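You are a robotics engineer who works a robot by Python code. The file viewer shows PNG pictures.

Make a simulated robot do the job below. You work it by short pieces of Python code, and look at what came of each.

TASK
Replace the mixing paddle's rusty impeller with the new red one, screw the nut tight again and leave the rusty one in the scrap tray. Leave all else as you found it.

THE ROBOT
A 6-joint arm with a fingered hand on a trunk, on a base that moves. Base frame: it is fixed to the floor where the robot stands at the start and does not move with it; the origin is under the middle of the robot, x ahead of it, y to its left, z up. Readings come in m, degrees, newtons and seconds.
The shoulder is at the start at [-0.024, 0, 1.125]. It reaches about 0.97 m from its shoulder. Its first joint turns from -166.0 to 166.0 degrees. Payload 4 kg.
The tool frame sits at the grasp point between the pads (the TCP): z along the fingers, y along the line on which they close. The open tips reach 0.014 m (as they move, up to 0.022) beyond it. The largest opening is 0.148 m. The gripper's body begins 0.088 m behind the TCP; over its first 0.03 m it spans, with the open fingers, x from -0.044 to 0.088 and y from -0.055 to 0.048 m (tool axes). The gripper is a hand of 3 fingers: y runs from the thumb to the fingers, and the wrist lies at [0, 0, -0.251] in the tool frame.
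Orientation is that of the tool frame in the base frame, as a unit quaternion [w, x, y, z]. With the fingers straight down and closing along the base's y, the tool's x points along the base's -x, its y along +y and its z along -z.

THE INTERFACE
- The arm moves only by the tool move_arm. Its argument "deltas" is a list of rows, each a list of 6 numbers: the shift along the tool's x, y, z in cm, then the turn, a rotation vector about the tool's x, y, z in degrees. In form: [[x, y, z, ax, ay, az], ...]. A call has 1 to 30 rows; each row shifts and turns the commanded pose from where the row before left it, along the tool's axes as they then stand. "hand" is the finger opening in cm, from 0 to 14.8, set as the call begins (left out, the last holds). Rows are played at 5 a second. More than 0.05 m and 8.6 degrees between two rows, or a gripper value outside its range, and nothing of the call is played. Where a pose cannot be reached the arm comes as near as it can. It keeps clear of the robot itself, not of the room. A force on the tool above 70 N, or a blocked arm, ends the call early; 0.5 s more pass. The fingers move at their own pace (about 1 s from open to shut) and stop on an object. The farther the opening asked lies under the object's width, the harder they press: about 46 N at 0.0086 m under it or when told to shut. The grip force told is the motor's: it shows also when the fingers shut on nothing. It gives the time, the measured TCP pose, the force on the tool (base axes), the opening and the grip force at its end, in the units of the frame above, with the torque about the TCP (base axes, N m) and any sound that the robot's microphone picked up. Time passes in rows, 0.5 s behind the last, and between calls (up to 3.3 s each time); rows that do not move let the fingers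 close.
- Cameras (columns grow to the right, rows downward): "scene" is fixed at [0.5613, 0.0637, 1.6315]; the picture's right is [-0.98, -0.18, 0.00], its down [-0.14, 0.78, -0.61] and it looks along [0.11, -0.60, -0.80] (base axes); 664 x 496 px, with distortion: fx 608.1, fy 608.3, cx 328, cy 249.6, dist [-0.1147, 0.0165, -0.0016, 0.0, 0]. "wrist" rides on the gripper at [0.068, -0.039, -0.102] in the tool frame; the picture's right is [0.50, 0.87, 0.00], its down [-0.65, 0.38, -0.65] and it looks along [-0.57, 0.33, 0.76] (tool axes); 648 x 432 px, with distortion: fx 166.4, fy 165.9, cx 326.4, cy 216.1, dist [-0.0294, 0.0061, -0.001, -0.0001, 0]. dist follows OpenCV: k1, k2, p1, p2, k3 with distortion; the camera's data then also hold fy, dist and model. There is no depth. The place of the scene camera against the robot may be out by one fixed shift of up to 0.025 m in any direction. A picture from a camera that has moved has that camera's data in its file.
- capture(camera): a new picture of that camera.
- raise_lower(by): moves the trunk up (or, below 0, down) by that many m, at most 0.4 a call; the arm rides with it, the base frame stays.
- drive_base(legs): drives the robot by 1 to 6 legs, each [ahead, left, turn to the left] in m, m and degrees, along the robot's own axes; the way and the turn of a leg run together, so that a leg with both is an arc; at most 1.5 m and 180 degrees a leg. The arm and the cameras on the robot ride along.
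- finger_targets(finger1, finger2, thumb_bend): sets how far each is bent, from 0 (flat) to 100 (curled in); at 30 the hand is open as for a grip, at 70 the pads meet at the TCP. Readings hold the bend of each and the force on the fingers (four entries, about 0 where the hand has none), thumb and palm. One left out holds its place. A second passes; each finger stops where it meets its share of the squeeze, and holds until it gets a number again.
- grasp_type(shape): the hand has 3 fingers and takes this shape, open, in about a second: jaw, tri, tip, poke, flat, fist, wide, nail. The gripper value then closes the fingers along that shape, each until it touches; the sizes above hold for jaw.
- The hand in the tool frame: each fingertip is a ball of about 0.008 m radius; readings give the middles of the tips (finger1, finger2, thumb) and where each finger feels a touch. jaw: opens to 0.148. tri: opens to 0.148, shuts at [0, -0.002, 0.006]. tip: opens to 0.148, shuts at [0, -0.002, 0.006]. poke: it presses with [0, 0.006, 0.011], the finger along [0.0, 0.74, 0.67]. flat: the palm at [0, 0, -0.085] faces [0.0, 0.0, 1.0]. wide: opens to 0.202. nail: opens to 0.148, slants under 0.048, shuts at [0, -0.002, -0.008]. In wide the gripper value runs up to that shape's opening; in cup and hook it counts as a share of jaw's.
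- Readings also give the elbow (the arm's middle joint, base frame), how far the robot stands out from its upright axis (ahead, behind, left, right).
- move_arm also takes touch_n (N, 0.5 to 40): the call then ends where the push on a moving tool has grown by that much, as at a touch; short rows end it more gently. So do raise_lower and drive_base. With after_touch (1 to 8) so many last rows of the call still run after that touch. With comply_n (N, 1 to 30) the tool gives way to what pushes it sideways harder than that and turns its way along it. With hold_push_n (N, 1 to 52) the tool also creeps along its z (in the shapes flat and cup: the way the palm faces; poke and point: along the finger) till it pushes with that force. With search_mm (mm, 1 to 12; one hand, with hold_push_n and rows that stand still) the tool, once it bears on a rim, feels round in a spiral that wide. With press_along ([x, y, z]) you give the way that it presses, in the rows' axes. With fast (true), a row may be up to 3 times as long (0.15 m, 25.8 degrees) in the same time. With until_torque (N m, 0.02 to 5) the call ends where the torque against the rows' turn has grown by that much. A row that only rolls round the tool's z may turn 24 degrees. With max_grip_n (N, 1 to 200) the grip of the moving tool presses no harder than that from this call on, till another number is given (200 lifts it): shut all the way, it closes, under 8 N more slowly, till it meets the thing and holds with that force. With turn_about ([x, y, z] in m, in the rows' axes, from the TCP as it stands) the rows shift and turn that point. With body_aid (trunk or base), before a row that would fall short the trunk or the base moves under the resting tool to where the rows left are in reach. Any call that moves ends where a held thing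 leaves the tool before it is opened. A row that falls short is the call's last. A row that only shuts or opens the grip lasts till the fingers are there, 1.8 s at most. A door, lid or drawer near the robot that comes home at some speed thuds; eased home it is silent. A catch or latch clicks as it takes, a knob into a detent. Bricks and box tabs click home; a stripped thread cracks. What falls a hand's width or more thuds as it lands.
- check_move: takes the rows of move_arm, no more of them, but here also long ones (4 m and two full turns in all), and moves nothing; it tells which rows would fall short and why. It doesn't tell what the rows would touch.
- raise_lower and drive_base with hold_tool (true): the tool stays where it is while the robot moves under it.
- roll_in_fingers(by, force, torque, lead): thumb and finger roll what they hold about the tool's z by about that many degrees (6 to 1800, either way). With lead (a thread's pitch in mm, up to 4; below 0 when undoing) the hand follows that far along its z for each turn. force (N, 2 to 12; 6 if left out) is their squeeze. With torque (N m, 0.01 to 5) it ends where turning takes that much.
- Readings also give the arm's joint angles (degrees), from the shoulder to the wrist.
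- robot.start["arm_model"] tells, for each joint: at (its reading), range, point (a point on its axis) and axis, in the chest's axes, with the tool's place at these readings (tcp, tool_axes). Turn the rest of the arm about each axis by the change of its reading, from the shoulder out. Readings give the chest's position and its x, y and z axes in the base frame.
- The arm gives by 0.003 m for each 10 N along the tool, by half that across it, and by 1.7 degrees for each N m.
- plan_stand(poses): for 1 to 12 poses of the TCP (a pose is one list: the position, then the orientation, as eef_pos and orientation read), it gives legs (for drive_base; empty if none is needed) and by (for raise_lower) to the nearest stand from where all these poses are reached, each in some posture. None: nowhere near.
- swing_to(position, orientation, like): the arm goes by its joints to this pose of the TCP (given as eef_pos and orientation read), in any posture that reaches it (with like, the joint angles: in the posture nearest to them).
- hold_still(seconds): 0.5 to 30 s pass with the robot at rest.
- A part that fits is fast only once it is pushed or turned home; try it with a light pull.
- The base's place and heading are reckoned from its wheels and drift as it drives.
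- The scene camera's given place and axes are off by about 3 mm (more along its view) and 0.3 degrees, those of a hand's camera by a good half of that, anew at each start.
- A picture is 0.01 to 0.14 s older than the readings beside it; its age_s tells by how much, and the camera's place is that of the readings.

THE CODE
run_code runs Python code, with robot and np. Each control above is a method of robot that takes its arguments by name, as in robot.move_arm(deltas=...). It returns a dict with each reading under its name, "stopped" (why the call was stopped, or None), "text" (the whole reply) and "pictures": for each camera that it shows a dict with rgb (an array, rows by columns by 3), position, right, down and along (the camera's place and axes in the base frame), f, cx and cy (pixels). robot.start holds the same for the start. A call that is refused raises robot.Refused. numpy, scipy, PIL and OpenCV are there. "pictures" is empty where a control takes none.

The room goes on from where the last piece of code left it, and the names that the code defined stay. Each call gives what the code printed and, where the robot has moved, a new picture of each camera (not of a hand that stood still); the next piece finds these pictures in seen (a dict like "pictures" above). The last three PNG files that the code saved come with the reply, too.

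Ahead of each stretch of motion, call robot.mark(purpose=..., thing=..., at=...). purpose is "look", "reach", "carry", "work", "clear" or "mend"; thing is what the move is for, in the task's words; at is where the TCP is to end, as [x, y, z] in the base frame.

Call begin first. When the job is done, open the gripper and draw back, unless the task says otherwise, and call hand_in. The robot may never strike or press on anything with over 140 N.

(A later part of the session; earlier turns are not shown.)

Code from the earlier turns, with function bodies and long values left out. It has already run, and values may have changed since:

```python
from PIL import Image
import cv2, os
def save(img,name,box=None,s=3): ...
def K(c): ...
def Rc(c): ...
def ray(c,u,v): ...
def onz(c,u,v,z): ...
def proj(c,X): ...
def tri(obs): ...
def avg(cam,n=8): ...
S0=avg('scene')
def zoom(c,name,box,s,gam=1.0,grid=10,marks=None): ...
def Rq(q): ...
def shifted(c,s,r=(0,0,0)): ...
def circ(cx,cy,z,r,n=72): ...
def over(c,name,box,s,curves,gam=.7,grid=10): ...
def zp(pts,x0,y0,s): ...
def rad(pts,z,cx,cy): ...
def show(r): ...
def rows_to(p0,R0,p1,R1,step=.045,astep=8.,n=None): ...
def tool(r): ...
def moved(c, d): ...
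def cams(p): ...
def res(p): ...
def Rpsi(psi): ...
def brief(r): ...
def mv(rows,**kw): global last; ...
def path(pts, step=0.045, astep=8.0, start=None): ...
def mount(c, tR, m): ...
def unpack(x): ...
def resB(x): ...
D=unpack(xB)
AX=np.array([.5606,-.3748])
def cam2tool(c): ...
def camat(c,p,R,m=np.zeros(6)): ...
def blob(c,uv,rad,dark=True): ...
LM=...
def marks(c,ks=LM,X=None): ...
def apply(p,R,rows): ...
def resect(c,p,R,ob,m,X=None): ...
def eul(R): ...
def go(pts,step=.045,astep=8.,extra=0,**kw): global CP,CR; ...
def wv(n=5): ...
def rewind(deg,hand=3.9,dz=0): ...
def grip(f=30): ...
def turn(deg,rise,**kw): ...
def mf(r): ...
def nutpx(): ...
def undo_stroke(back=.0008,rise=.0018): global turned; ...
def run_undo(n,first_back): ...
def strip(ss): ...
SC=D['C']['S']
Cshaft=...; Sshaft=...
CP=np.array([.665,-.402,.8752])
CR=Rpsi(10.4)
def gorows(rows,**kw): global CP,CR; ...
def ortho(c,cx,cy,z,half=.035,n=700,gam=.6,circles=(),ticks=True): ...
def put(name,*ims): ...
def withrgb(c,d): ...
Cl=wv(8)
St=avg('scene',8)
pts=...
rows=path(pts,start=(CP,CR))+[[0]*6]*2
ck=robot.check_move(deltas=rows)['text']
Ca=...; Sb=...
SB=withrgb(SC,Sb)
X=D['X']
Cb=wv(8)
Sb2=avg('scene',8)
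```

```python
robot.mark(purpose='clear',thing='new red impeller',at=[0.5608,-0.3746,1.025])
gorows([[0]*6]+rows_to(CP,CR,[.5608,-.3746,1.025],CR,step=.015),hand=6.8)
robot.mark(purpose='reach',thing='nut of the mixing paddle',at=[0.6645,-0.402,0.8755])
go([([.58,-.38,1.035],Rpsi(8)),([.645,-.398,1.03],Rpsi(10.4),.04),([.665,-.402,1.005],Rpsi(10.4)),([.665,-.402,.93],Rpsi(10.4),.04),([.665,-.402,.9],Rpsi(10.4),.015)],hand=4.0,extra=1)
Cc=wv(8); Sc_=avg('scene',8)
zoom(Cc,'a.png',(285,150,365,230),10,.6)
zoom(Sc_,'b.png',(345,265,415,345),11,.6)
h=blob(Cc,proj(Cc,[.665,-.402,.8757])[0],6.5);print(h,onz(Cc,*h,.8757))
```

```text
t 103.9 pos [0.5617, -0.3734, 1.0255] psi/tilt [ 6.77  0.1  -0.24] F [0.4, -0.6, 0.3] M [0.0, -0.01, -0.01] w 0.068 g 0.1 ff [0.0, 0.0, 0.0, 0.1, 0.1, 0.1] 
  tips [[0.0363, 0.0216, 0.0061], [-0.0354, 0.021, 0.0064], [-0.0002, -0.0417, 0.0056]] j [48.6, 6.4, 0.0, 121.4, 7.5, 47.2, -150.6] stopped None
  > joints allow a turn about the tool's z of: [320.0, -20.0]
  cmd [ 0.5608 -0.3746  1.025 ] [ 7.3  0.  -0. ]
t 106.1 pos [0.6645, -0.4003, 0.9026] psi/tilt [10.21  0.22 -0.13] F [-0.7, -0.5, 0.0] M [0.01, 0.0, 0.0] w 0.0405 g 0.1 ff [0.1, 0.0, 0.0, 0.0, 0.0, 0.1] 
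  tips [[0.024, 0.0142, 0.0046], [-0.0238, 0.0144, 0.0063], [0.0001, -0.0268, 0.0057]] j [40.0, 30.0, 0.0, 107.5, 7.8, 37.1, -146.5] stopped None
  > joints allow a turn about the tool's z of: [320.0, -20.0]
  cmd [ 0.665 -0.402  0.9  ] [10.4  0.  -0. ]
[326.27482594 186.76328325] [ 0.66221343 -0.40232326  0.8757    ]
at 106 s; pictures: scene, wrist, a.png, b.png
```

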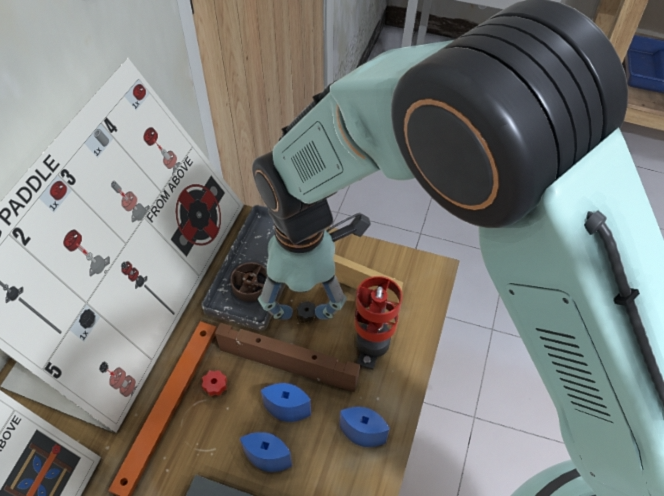

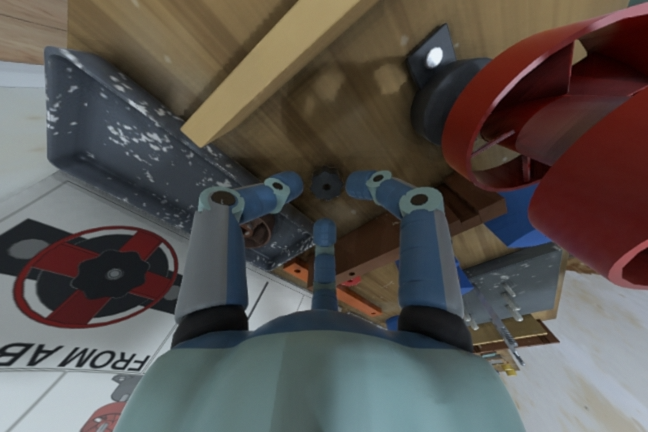

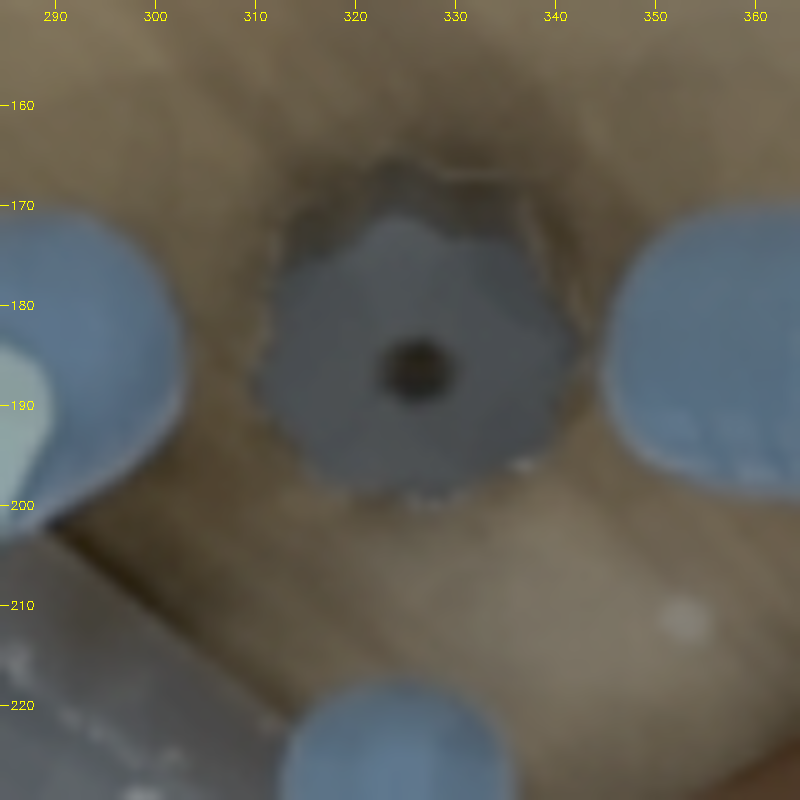

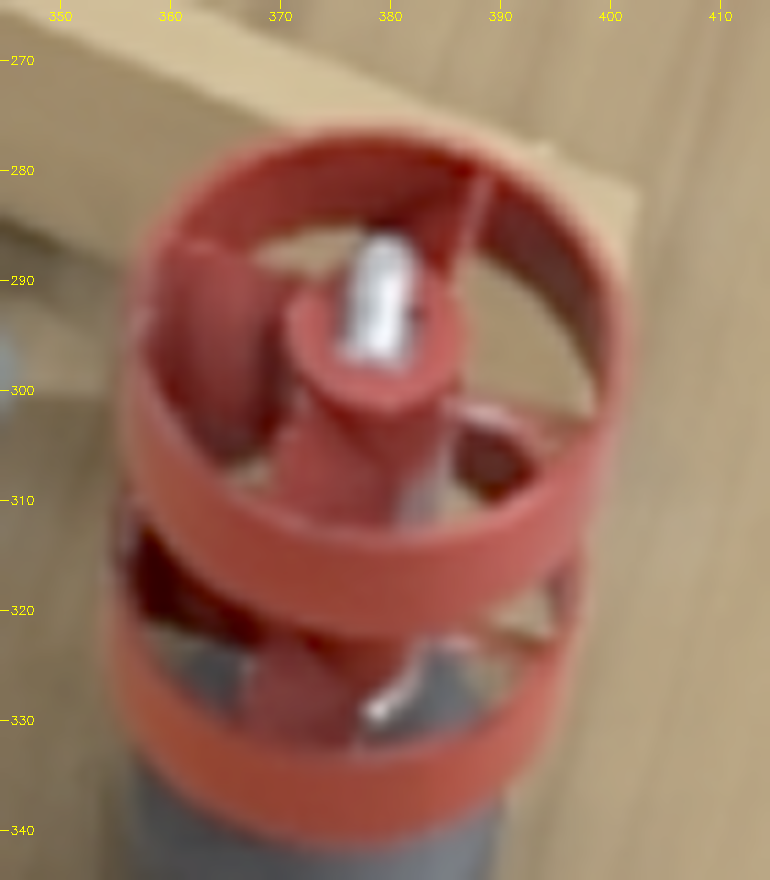

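```python
r=go([([.6635,-.4018,.8748],Rpsi(10.4),.006)],touch_n=4)
Cd0=wv(5)
h=blob(Cd0,proj(Cd0,[.6635,-.4018,.8757])[0],7);print(h,onz(Cd0,*h,.8757))
if np.linalg.norm(h-[324.5,206.5])<3.5:
    gorows([[0]*6]*3,hand=0,max_grip_n=15)
Cd=wv(8)
zoom(Cd0,'a.png',(285,160,365,240),10,.6)
zoom(Cd,'b.png',(285,160,365,240),10,.6)
```

```text
t 107.6 pos [0.6643, -0.4008, 0.8762] psi/tilt [10.21  0.22 -0.13] F [0.1, 0.2, -0.1] M [0.0, 0.02, 0.0] w 0.0405 g 0.0 ff [0.0, 0.1, 0.1, 0.0, 0.0, 0.1] 
  tips [[0.024, 0.0142, 0.0046], [-0.0238, 0.0144, 0.0063], [0.0001, -0.0268, 0.0057]] j [40.0, 32.8, 0.0, 107.9, 8.5, 33.8, -147.3] stopped None
  > joints allow a turn about the tool's z of: [320.0, -20.0]
  cmd [ 0.6635 -0.4018  0.8748] [10.4  0.  -0. ]
[325.79337574 206.90626599] [ 0.66299757 -0.40070981  0.8757    ]
t 109.1 pos [0.6643, -0.4006, 0.8761] psi/tilt [10.21  0.22 -0.13] F [0.1, 0.3, -0.2] M [0.02, 0.0, 0.03] w 0.027 g 15.0 ff [13.0, 11.7, 0.0, 0.0, 12.1, 0.1] 
  tips [[0.0176, 0.0102, 0.0049], [-0.0155, 0.0095, 0.0056], [0.0008, -0.0171, 0.0051]] j [40.0, 32.8, 0.0, 107.9, 8.5, 33.8, -147.3] stopped None
  > mean force: [0.06, -0.05, -0.11]
  > touch: [[0.0133, 0.0082, 0.0045], [-0.01, 0.0086, 0.0048], [0.0002, -0.0131, 0.0047]]
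  > joints allow a turn about the tool's z of: [320.0, -20.0]
  cmd [ 0.6635 -0.4018  0.8748] [10.4  0.  -0. ]
at 109 s; pictures: scene, wrist, a.png, b.png
```

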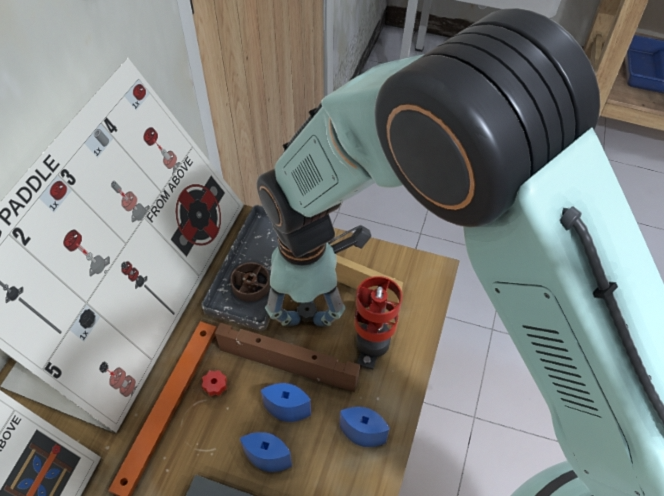

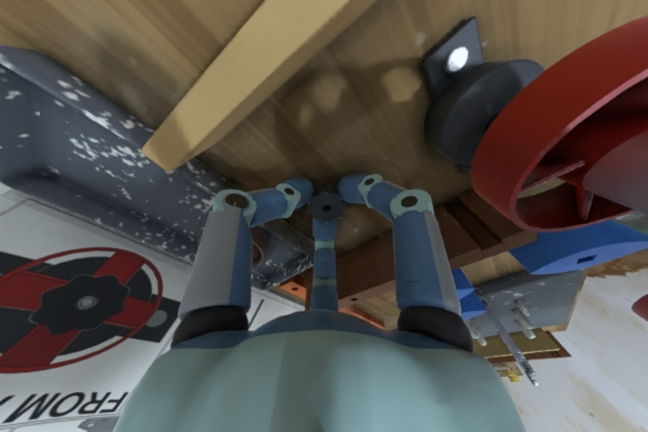

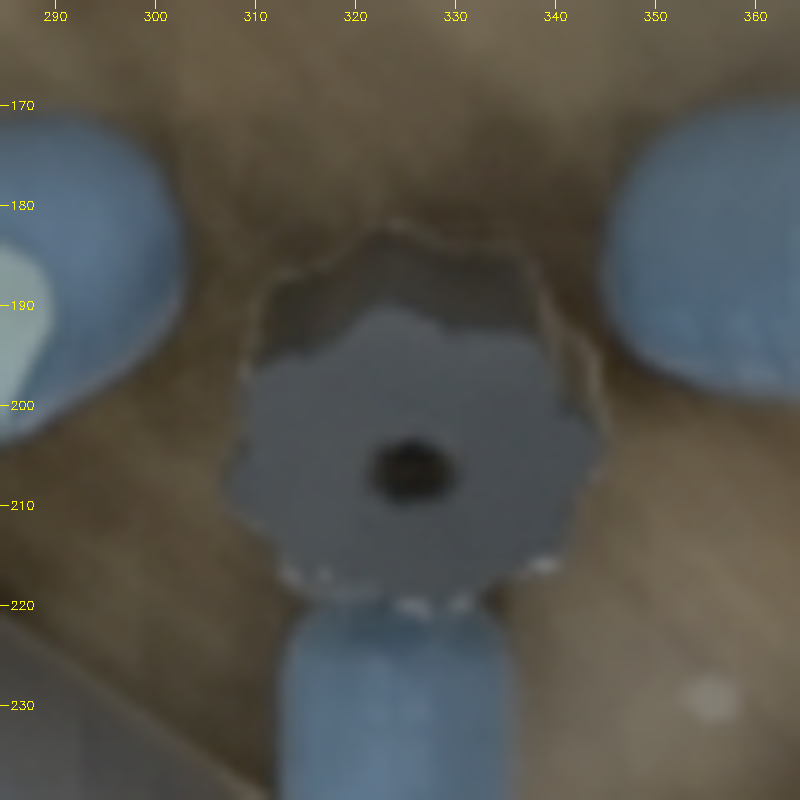

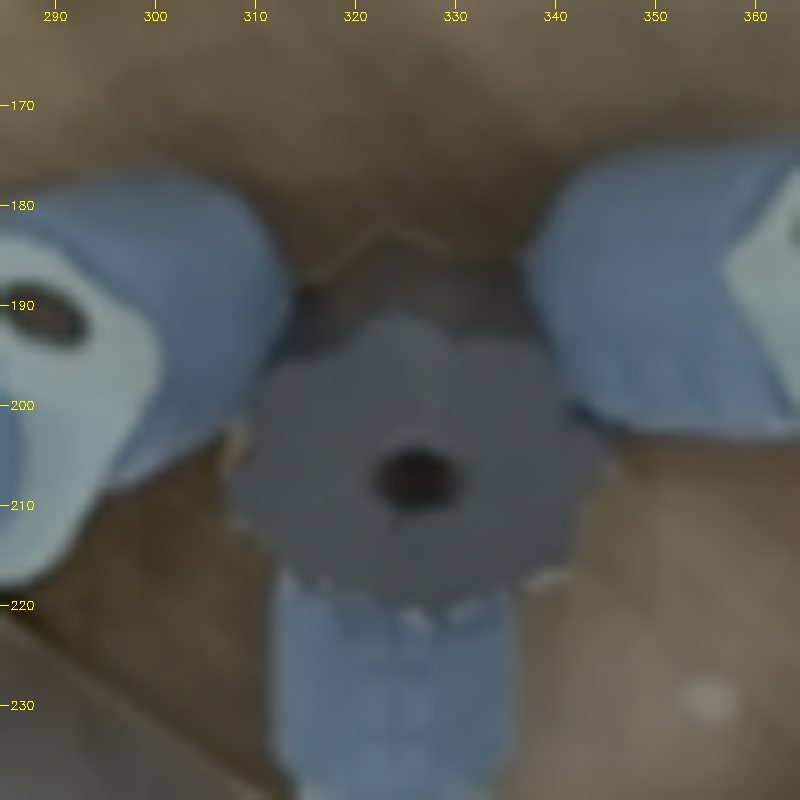

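```python
robot.mark(purpose='carry',thing='nut of the mixing paddle',at=[0.5612,-0.376,1.005])
go([([.664,-.402,.895],Rpsi(10.4),.011),([.665,-.402,1.0],Rpsi(10.4),.04),([.648,-.398,1.033],Rpsi(10.4)),([.578,-.38,1.04],Rpsi(10.4),.036),([.5612,-.376,1.033],Rpsi(10.4)),([.5612,-.376,1.021],Rpsi(10.4),.012)],extra=2)
Ce=wv(8); Se=withrgb(SC,avg('scene',8))
zoom(Ce,'a.png',(285,135,365,230),11,.6)
zoom(Se,'b.png',(350,255,410,325),13,.6)
hs=blob(Se,proj(Se,[*AX,1.021])[0],4.2);hw=blob(Ce,[326,207],7);print(hs,hw,tri([(Se,*hs),(Ce,*hw)]),onz(Se,*hs,1.022),onz(Ce,*hw,1.022))
```

```text
t 112.0 pos [0.5615, -0.3745, 1.0226] psi/tilt [10.21  0.22 -0.13] F [-0.3, -0.4, -0.3] M [0.05, -0.01, 0.01] w 0.027 g 14.9 ff [13.9, 11.6, 0.0, 0.0, 11.7, 0.1] 
  tips [[0.0176, 0.0102, 0.0049], [-0.0155, 0.0095, 0.0056], [0.0008, -0.0171, 0.0051]] j [48.9, 6.9, 0.0, 121.4, 7.6, 47.0, -154.3] stopped None
  > mean force: [0.18, -0.03, 0.26]
  > touch: [[0.0141, 0.0083, 0.0048], [-0.0114, 0.0084, 0.0053], [0.0008, -0.0131, 0.0043]]
  > joints allow a turn about the tool's z of: [320.0, -10.0]
  cmd [ 0.5612 -0.376   1.021 ] [10.4  0.  -0. ]
[382.88619529 275.90931538] [326.48072868 207.33470009] (array([ 0.5586211 , -0.37535613,  1.02439816]), [0.0006, 0.0006]) [ 0.55816118 -0.37669455  1.022     ] [ 0.56061448 -0.37429253  1.022     ]
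at 112 s; pictures: scene, wrist, a.png, b.png
```

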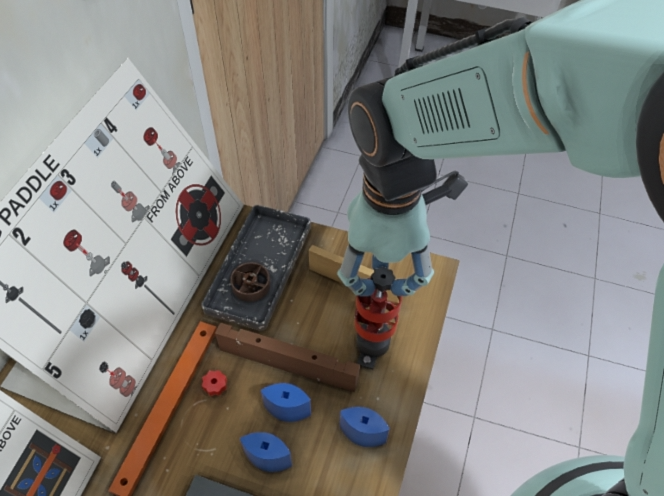

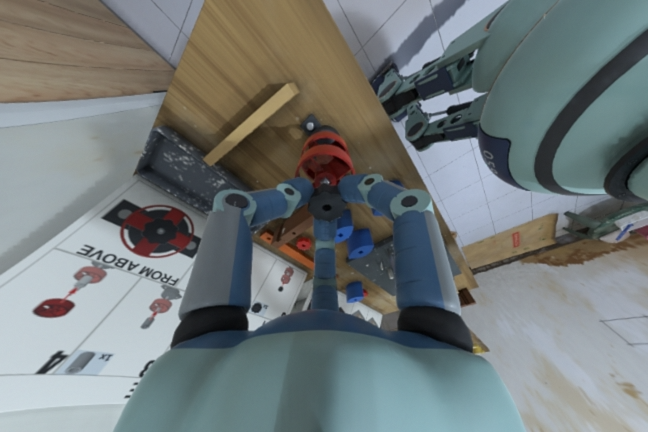

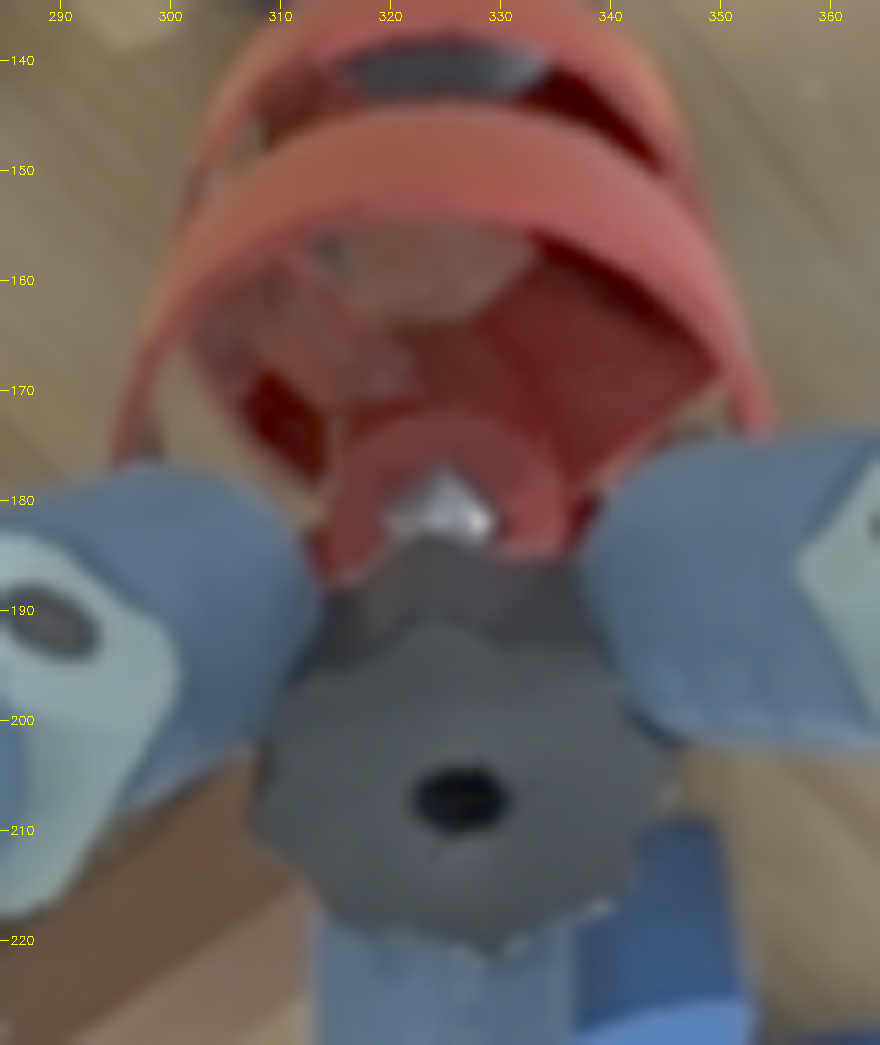

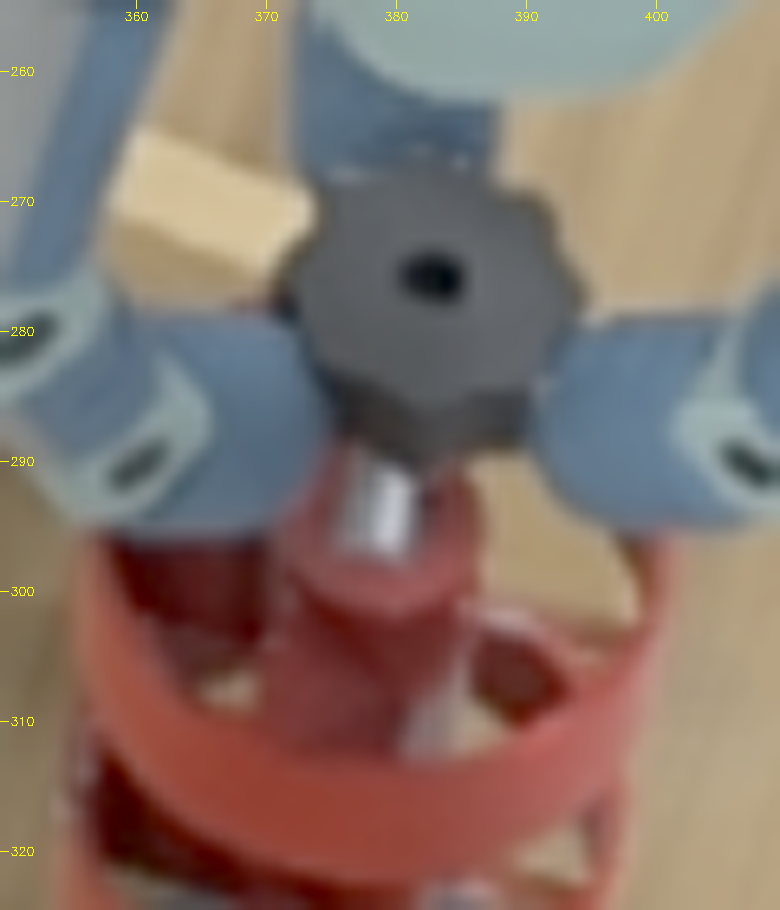

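```python
LM['bolt2']=(.0085,0)
# calibrate bolt2 from earlier rusty-on-axis views
def locate(Cw_,Sw_,hw,hs,ks=('bolt2','b1','b3','knob','h2')):
    ob=marks(Cw_,ks,X); a,b,e=resect(Cw_,CP,CR,ob,D['m'],X); C_=camat(Cw_,a,b,D['m'])
    print({k:(v-proj(C_,X[k])[0]).round(1) for k,v in ob.items()}); print('tcp',a.round(4),eul(b),round(e,1),'hole',tri([(Sw_,*hs),(C_,*hw)])); return C_
C_=locate(Ce,Se,hw,hs)
print('axis px',proj(C_,[[*AX,.982],[*AX,1.006],[*AX,1.0236]]), proj(Se,[[*AX,.982],[*AX,1.0236]]))
put('a.png',ortho(C_,*AX,.982,circles=(.029,.027,.0105)),ortho(C_,*AX,1.0236,circles=(.0148,.0035)))
Ss=withrgb(SC,Sshaft); hs2=blob(Ss,proj(Ss,[*AX,1.02])[0],4.2); print('on lifting',hs2,onz(Ss,*hs2,1.0195),blob(Cshaft,[326,206],7))
```

```text
{'bolt2': array([ 0.1, -0. ]), 'b1': array([-0.1, -0.2]), 'b3': array([-0.1, -0. ]), 'knob': array([-0. ,  0.1]), 'h2': array([0.1, 0.1])}
tcp [ 0.56   -0.3762  1.0228] [10.63  0.35  0.16] 1.1 hole (array([ 0.55846267, -0.37494828,  1.02481372]), [0.0004, 0.0004])
axis px [[325.10816692 181.3099563 ]
 [325.17151448 195.19002627]
 [325.22974683 207.90424968]] [[378.48008612 294.8638402 ]
 [380.8006569  276.13630938]]
on lifting [381.02203065 278.51245211] [ 0.55996669 -0.37422788  1.0195    ] [326.07368785 206.28363196]
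at 112 s; pictures: a.png
```

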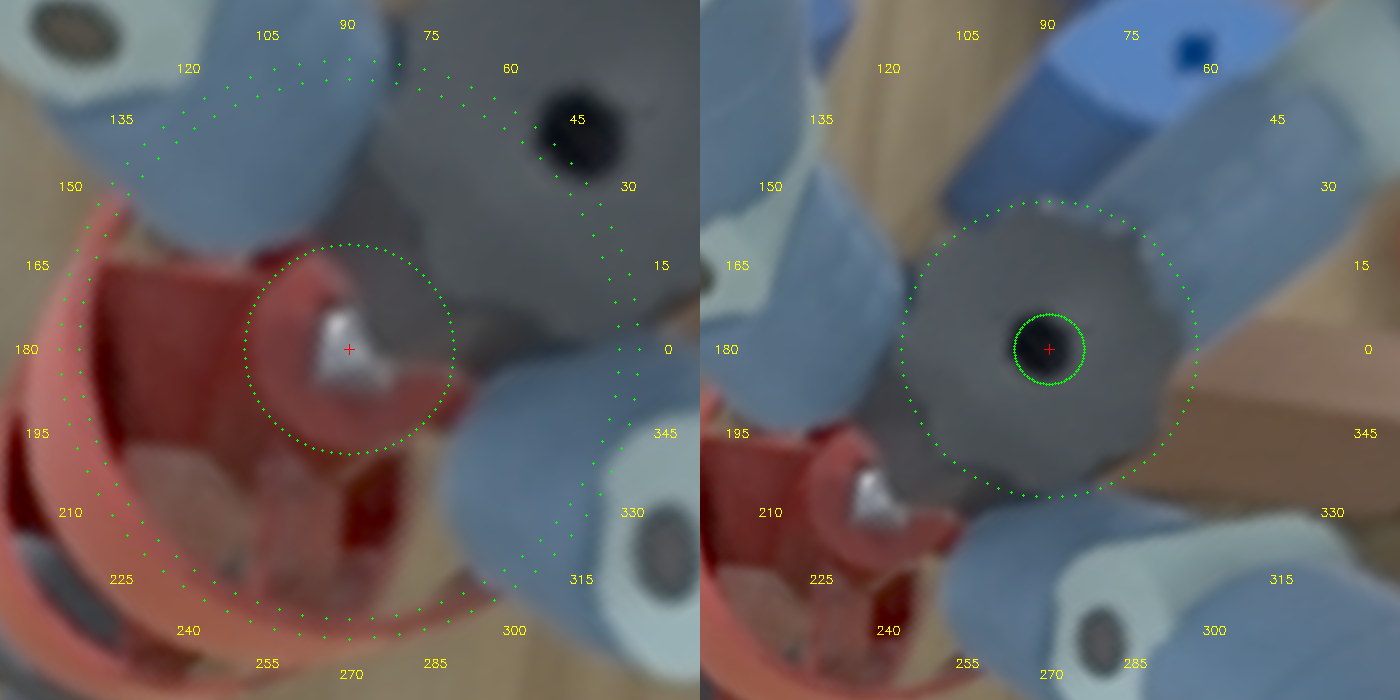

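```python
go([([.563,-.376,1.0155],Rpsi(10.4),.003)],extra=1,touch_n=4)
def look_nut(z):
    global Ce,Se
    Ce=wv(8); Se=withrgb(SC,avg('scene',8))
    hs=blob(Se,proj(Se,[*AX,z])[0],4.2);hw=blob(Ce,[326,207],7);print(hs,hw); return locate(Ce,Se,hw,hs)
C_=look_nut(1.018)
zoom(Ce,'a.png',(285,145,365,230),11,.6)
zoom(Se,'b.png',(350,255,410,325),13,.6)
```

```text
t 113.0 pos [0.5624, -0.3757, 1.0167] psi/tilt [10.21  0.22 -0.13] F [0.1, 0.1, -0.2] M [-0.06, -0.02, -0.01] w 0.027 g 15.0 ff [13.9, 11.6, 0.0, 0.0, 11.6, 0.0] 
  tips [[0.0176, 0.0102, 0.0049], [-0.0155, 0.0095, 0.0056], [0.0008, -0.0171, 0.0051]] j [48.5, 7.7, 0.0, 121.5, 7.7, 46.1, -154.0] stopped None
  > touch: [[0.0134, 0.0078, 0.0045], [-0.0111, 0.0084, 0.005], [0.0012, -0.0132, 0.0052]]
  > joints allow a turn about the tool's z of: [320.0, -10.0]
  cmd [ 0.563  -0.376   1.0155] [10.4  0.  -0. ]
[380.53418615 278.19739744] [326.4741892  207.35484233]
{'bolt2': array([0.1, 0. ]), 'b1': array([-0.1, -0. ]), 'b3': array([ 0.1, -0.2]), 'knob': array([0. , 0.2]), 'h2': array([-0.1, -0.1])}
tcp [ 0.5629 -0.3761  1.0171] [10.61  0.35  0.06] 1.1 hole (array([ 0.56104053, -0.37496783,  1.01938873]), [0.0005, 0.0005])
at 113 s; pictures: scene, wrist, a.png, b.png
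```

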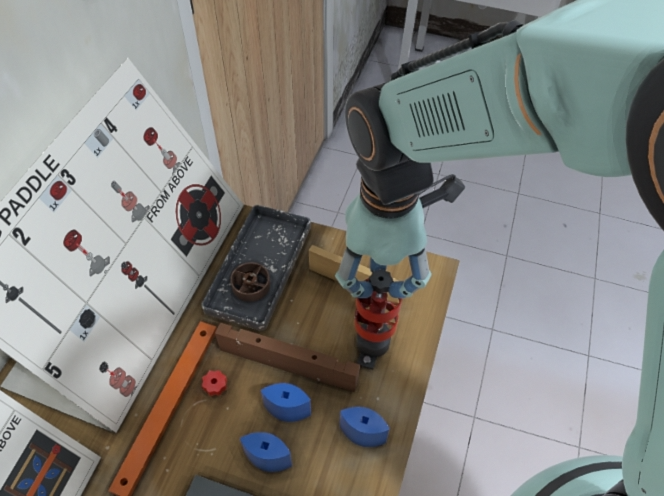

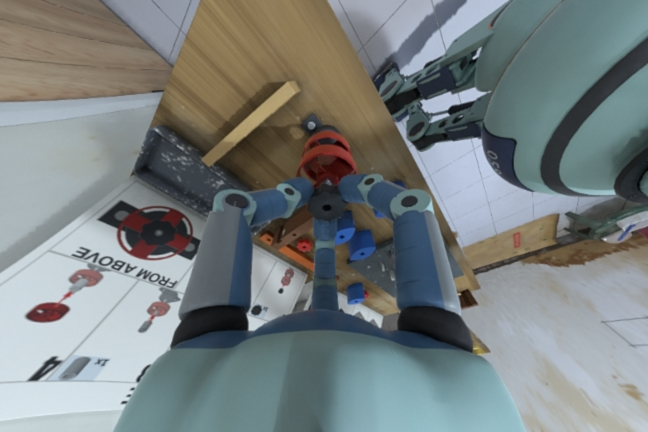

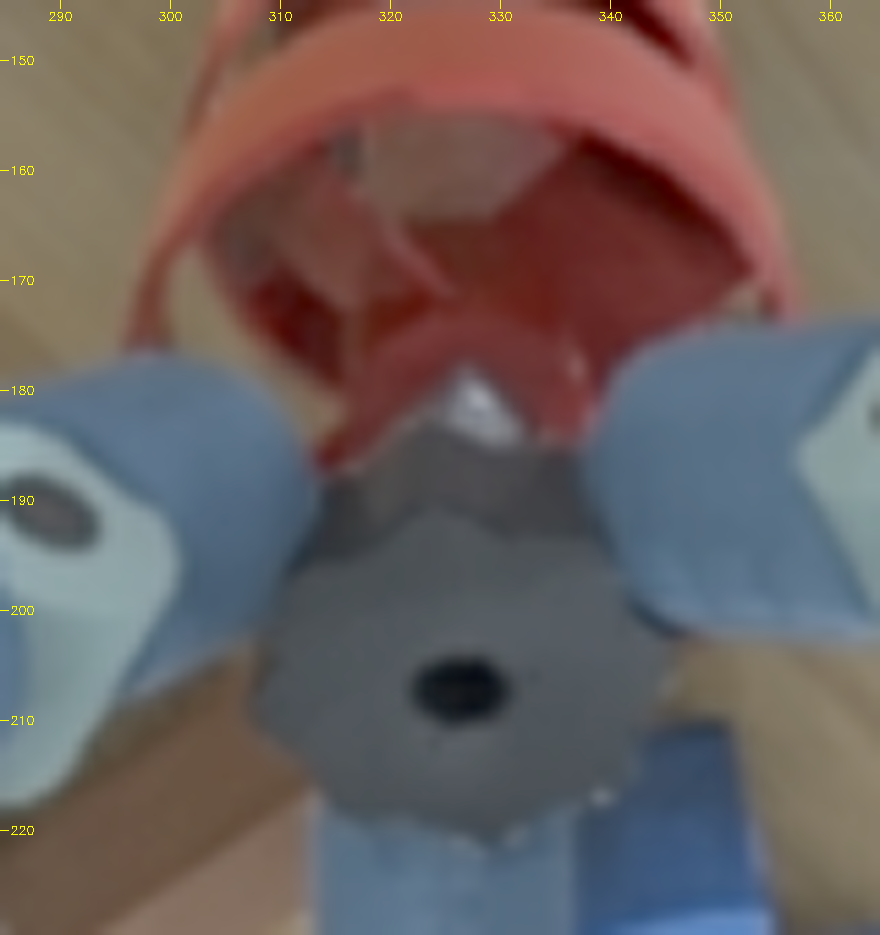

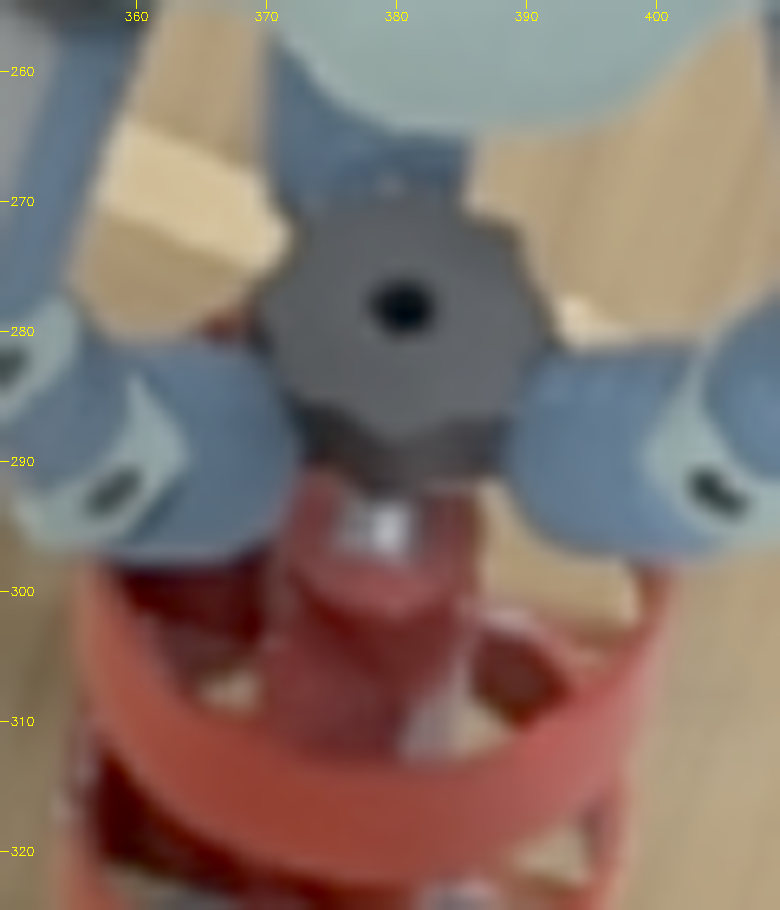

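```python
r=go([([.5627,-.376,1.0],Rpsi(10.4),.0016)],touch_n=3)
C_=look_nut(CP[2]+.002)
zoom(Ce,'a.png',(285,145,365,230),11,.6)
zoom(Se,'b.png',(350,255,410,325),13,.6)
```

```text
t 115.5 pos [0.5621, -0.3742, 1.0036] psi/tilt [10.21  0.22 -0.13] F [0.5, -0.5, 0.0] M [0.02, 0.03, 0.01] w 0.0272 g 16.0 ff [14.6, 11.8, 0.1, 0.0, 11.5, 0.0] 
  tips [[0.0176, 0.0102, 0.0049], [-0.0158, 0.0099, 0.0048], [0.0008, -0.0171, 0.0051]] j [48.3, 9.0, 0.0, 122.4, 7.9, 43.9, -154.3] stopped stopped in row 10: the force on the tool changed by as much as was asked; the commanded pose now lies on the row's line, as far along as the tool got
  > touch: [[0.0144, 0.0077, 0.0049], [-0.0109, 0.0066, 0.0048], [0.0007, -0.013, 0.005]]
  > joints allow a turn about the tool's z of: [320.0, -10.0]
  > stopped in row 10: the force on the tool changed by as much as was asked; the commanded pose now lies on the row's line, as far along as the tool got
  (resync)
  cmd [ 0.5628 -0.376   1.0036] [10.4  0.  -0. ]
[379.94834437 284.79819386] [326.66664565 207.67714277]
{'bolt2': array([0.1, 0. ]), 'b1': array([-0.3,  0. ]), 'b3': array([ 0.3, -0.2]), 'knob': array([-0.1,  0.2]), 'h2': array([ 0., -0.])}
tcp [ 0.5623 -0.3757  1.0036] [10.46  0.45  0.08] 1.7 hole (array([ 0.56066517, -0.37430945,  1.00596809]), [0.0004, 0.0004])
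at 116 s; pictures: scene, wrist, a.png, b.png
```

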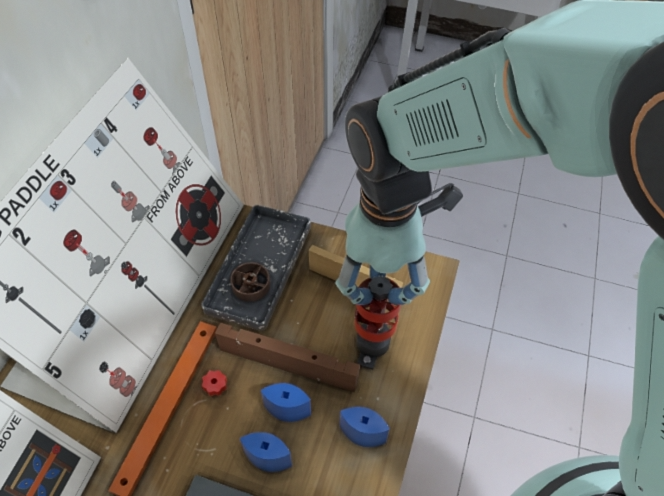

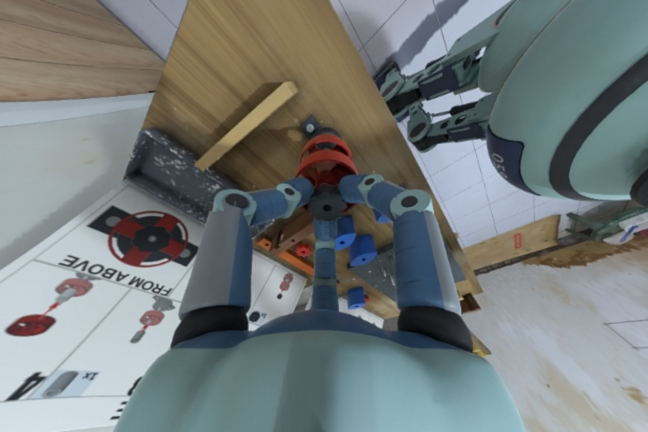

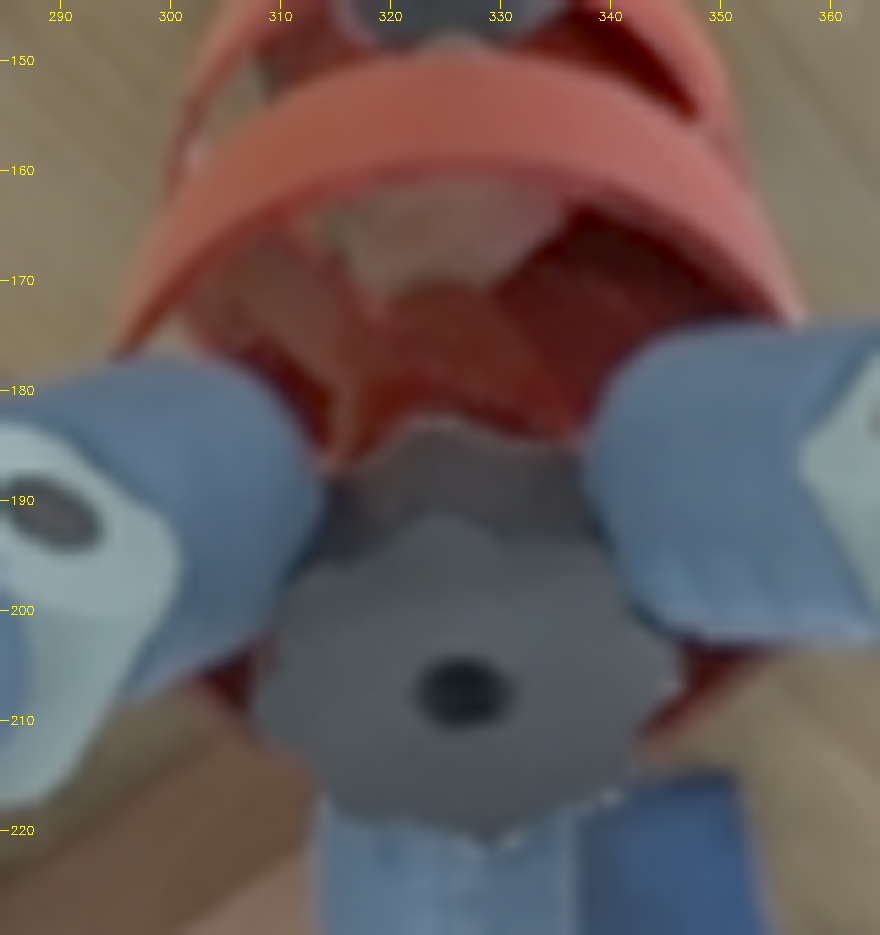

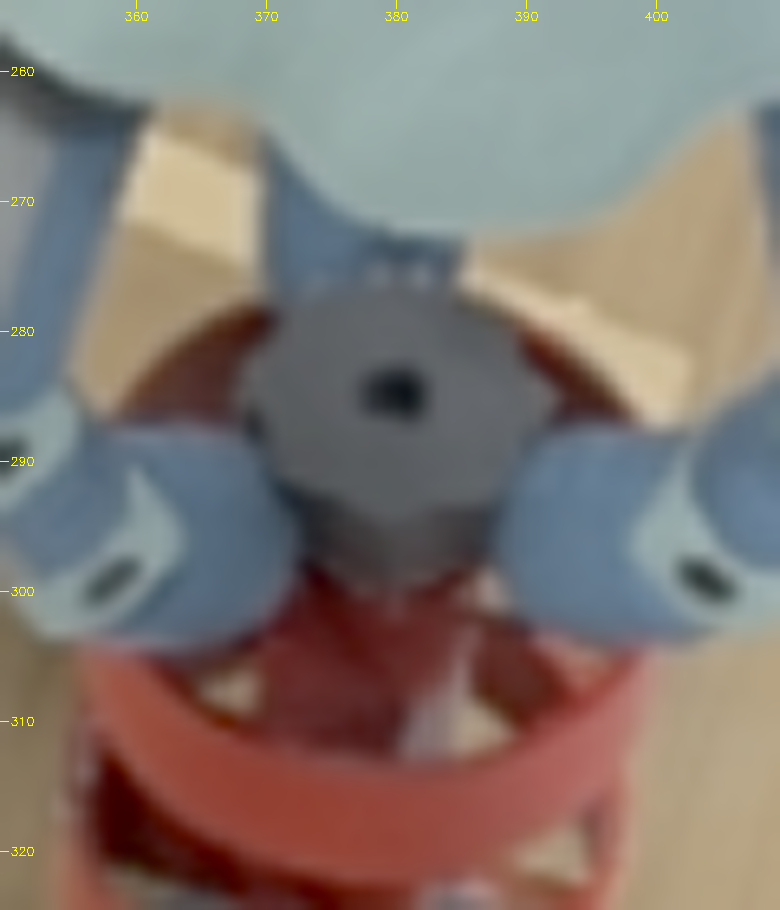

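```python
robot.mark(purpose='work',thing='nut of the mixing paddle',at=[0.561,-0.375,1.0])
off=np.array([.0009,.0013,0])
rows=[[0,0,.12,0,0,0]]+[[0,0,.09/14,0,0,22.5]]*14+[[0]*6]*2
Pn=CP+CR@off
r=mv(rows,turn_about=list(off),until_torque=0.2)
if not r['stopped']:
    Pn,CR=apply(Pn,CR,rows); CP=Pn-CR@off
print(CP,eul(CR),Pn)
Cf=wv(6); Sf=withrgb(SC,avg('scene',6))
zoom(Cf,'a.png',(285,160,365,240),10,.6)
zoom(Sf,'b.png',(350,255,410,325),13,.6)
```

```text
t 119.4 pos [0.5629, -0.373, 1.0019] psi/tilt [ 5.503e+01 -1.000e-01  5.000e-02] F [-1.8, 1.0, 5.3] M [0.0, 0.01, 0.0] w 0.0265 g 15.4 ff [16.8, 13.0, 0.0, 0.1, 11.8, 0.0] 
  tips [[0.0178, 0.0108, 0.0049], [-0.0158, 0.0099, 0.0048], [0.0007, -0.0164, 0.0046]] j [48.2, 9.2, 0.0, 122.5, 8.2, 43.6, 160.8] stopped None
  > mean force: [-2.43, 1.67, 5.48]
  > touch: [[0.0138, 0.0082, 0.0055], [-0.0111, 0.0098, 0.005], [0.0014, -0.0125, 0.0056]]
  > joints allow a turn about the tool's z of: [10.0, -330.0]
[ 0.56323025 -0.3748812   1.001465  ] [55.4  0.  -0. ] [ 0.56164911 -0.37488382  1.001465  ]
at 119 s; pictures: scene, wrist, a.png, b.png
```

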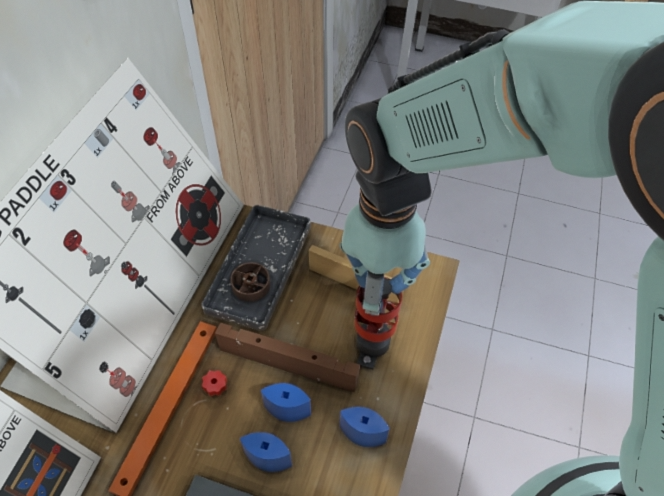

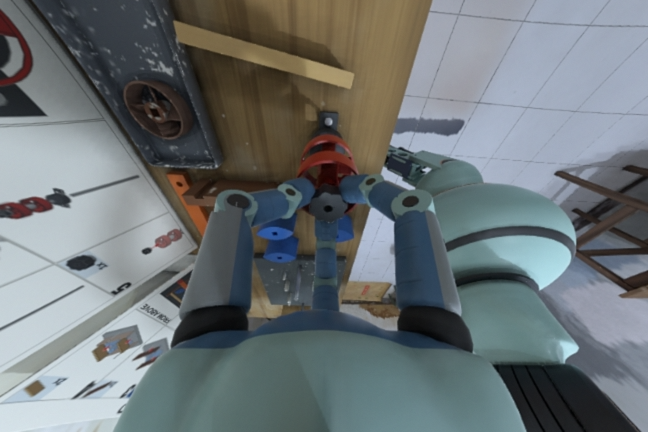

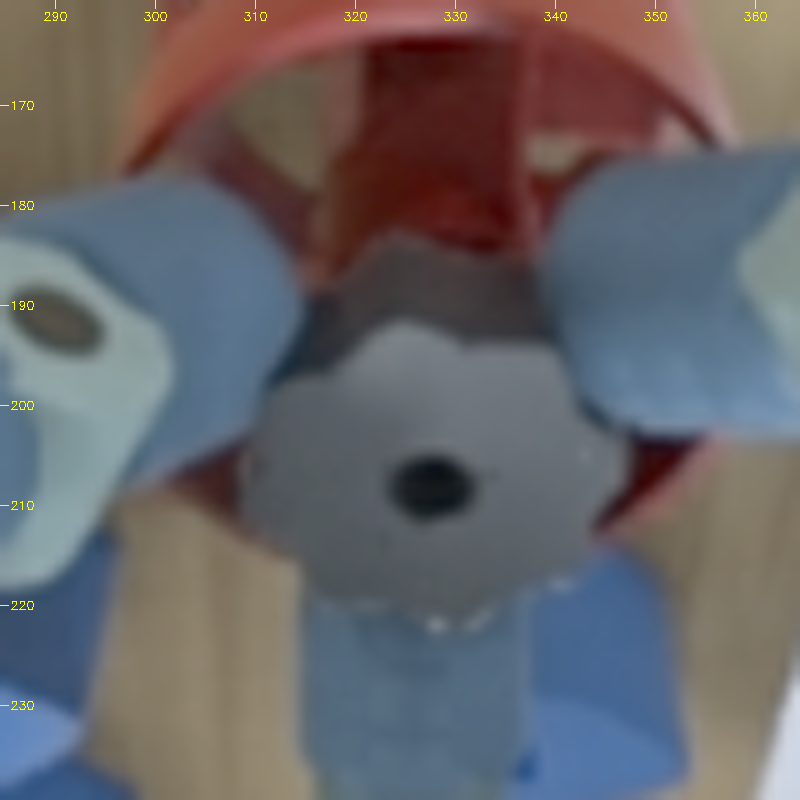

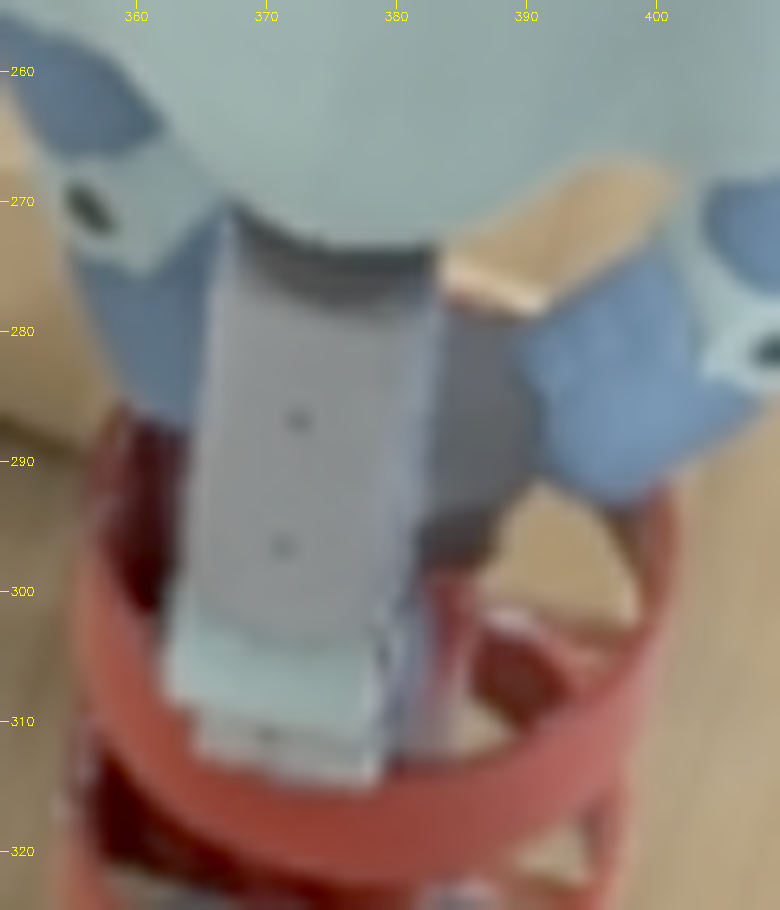

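```python
def rewind_to(p1,deg=-315,hand=3.9):
    n=14; d=(np.array(p1)-CP); rows=[list(CR.T@d*100)+[0,0,0]]
    return gorows([[0]*6]+rows+[[0,0,0,0,0,deg/n]]*n,hand=hand)
def nut_h():
    S_=withrgb(SC,avg('scene',8)); return S_
rewind_to([.5609,-.375,1.003])
hist=[Se,nut_h()]
def sstrip(hs_,name='a.png'):
    ims=[cv2.resize(s['rgb'][270:310,362:398],None,fx=10,fy=10,interpolation=cv2.INTER_CUBIC) for s in hs_]
    a=(255*(np.hstack(ims)/255.)**.6).astype(np.uint8)
    for y in (int((286.7-270+.5)*10),): cv2.line(a,(0,y),(a.shape[1],y),(0,255,0),1)
    Image.fromarray(a).save(name)
sstrip([S0]+hist)
Cg2=wv(6); zoom(Cg2,'b.png',(285,160,365,240),10,.6)
```

```text
t 124.1 pos [0.5612, -0.3725, 1.0024] psi/tilt [10.33  0.25  0.21] F [0.1, -0.4, 0.9] M [0.01, -0.02, -0.03] w 0.0396 g 0.1 ff [0.0, 0.1, 0.0, 0.0, 0.0, 0.0] 
  tips [[0.0243, 0.0149, 0.0052], [-0.0242, 0.0146, 0.0061], [-0.0001, -0.0273, 0.0056]] j [48.5, 8.9, 0.0, 122.8, 8.3, 43.8, -154.8] stopped None
  > joints allow a turn about the tool's z of: [320.0, -10.0]
  cmd [ 0.5609 -0.375   1.003 ] [10.4  0.  -0. ]
at 124 s; pictures: scene, wrist, a.png, b.png
```

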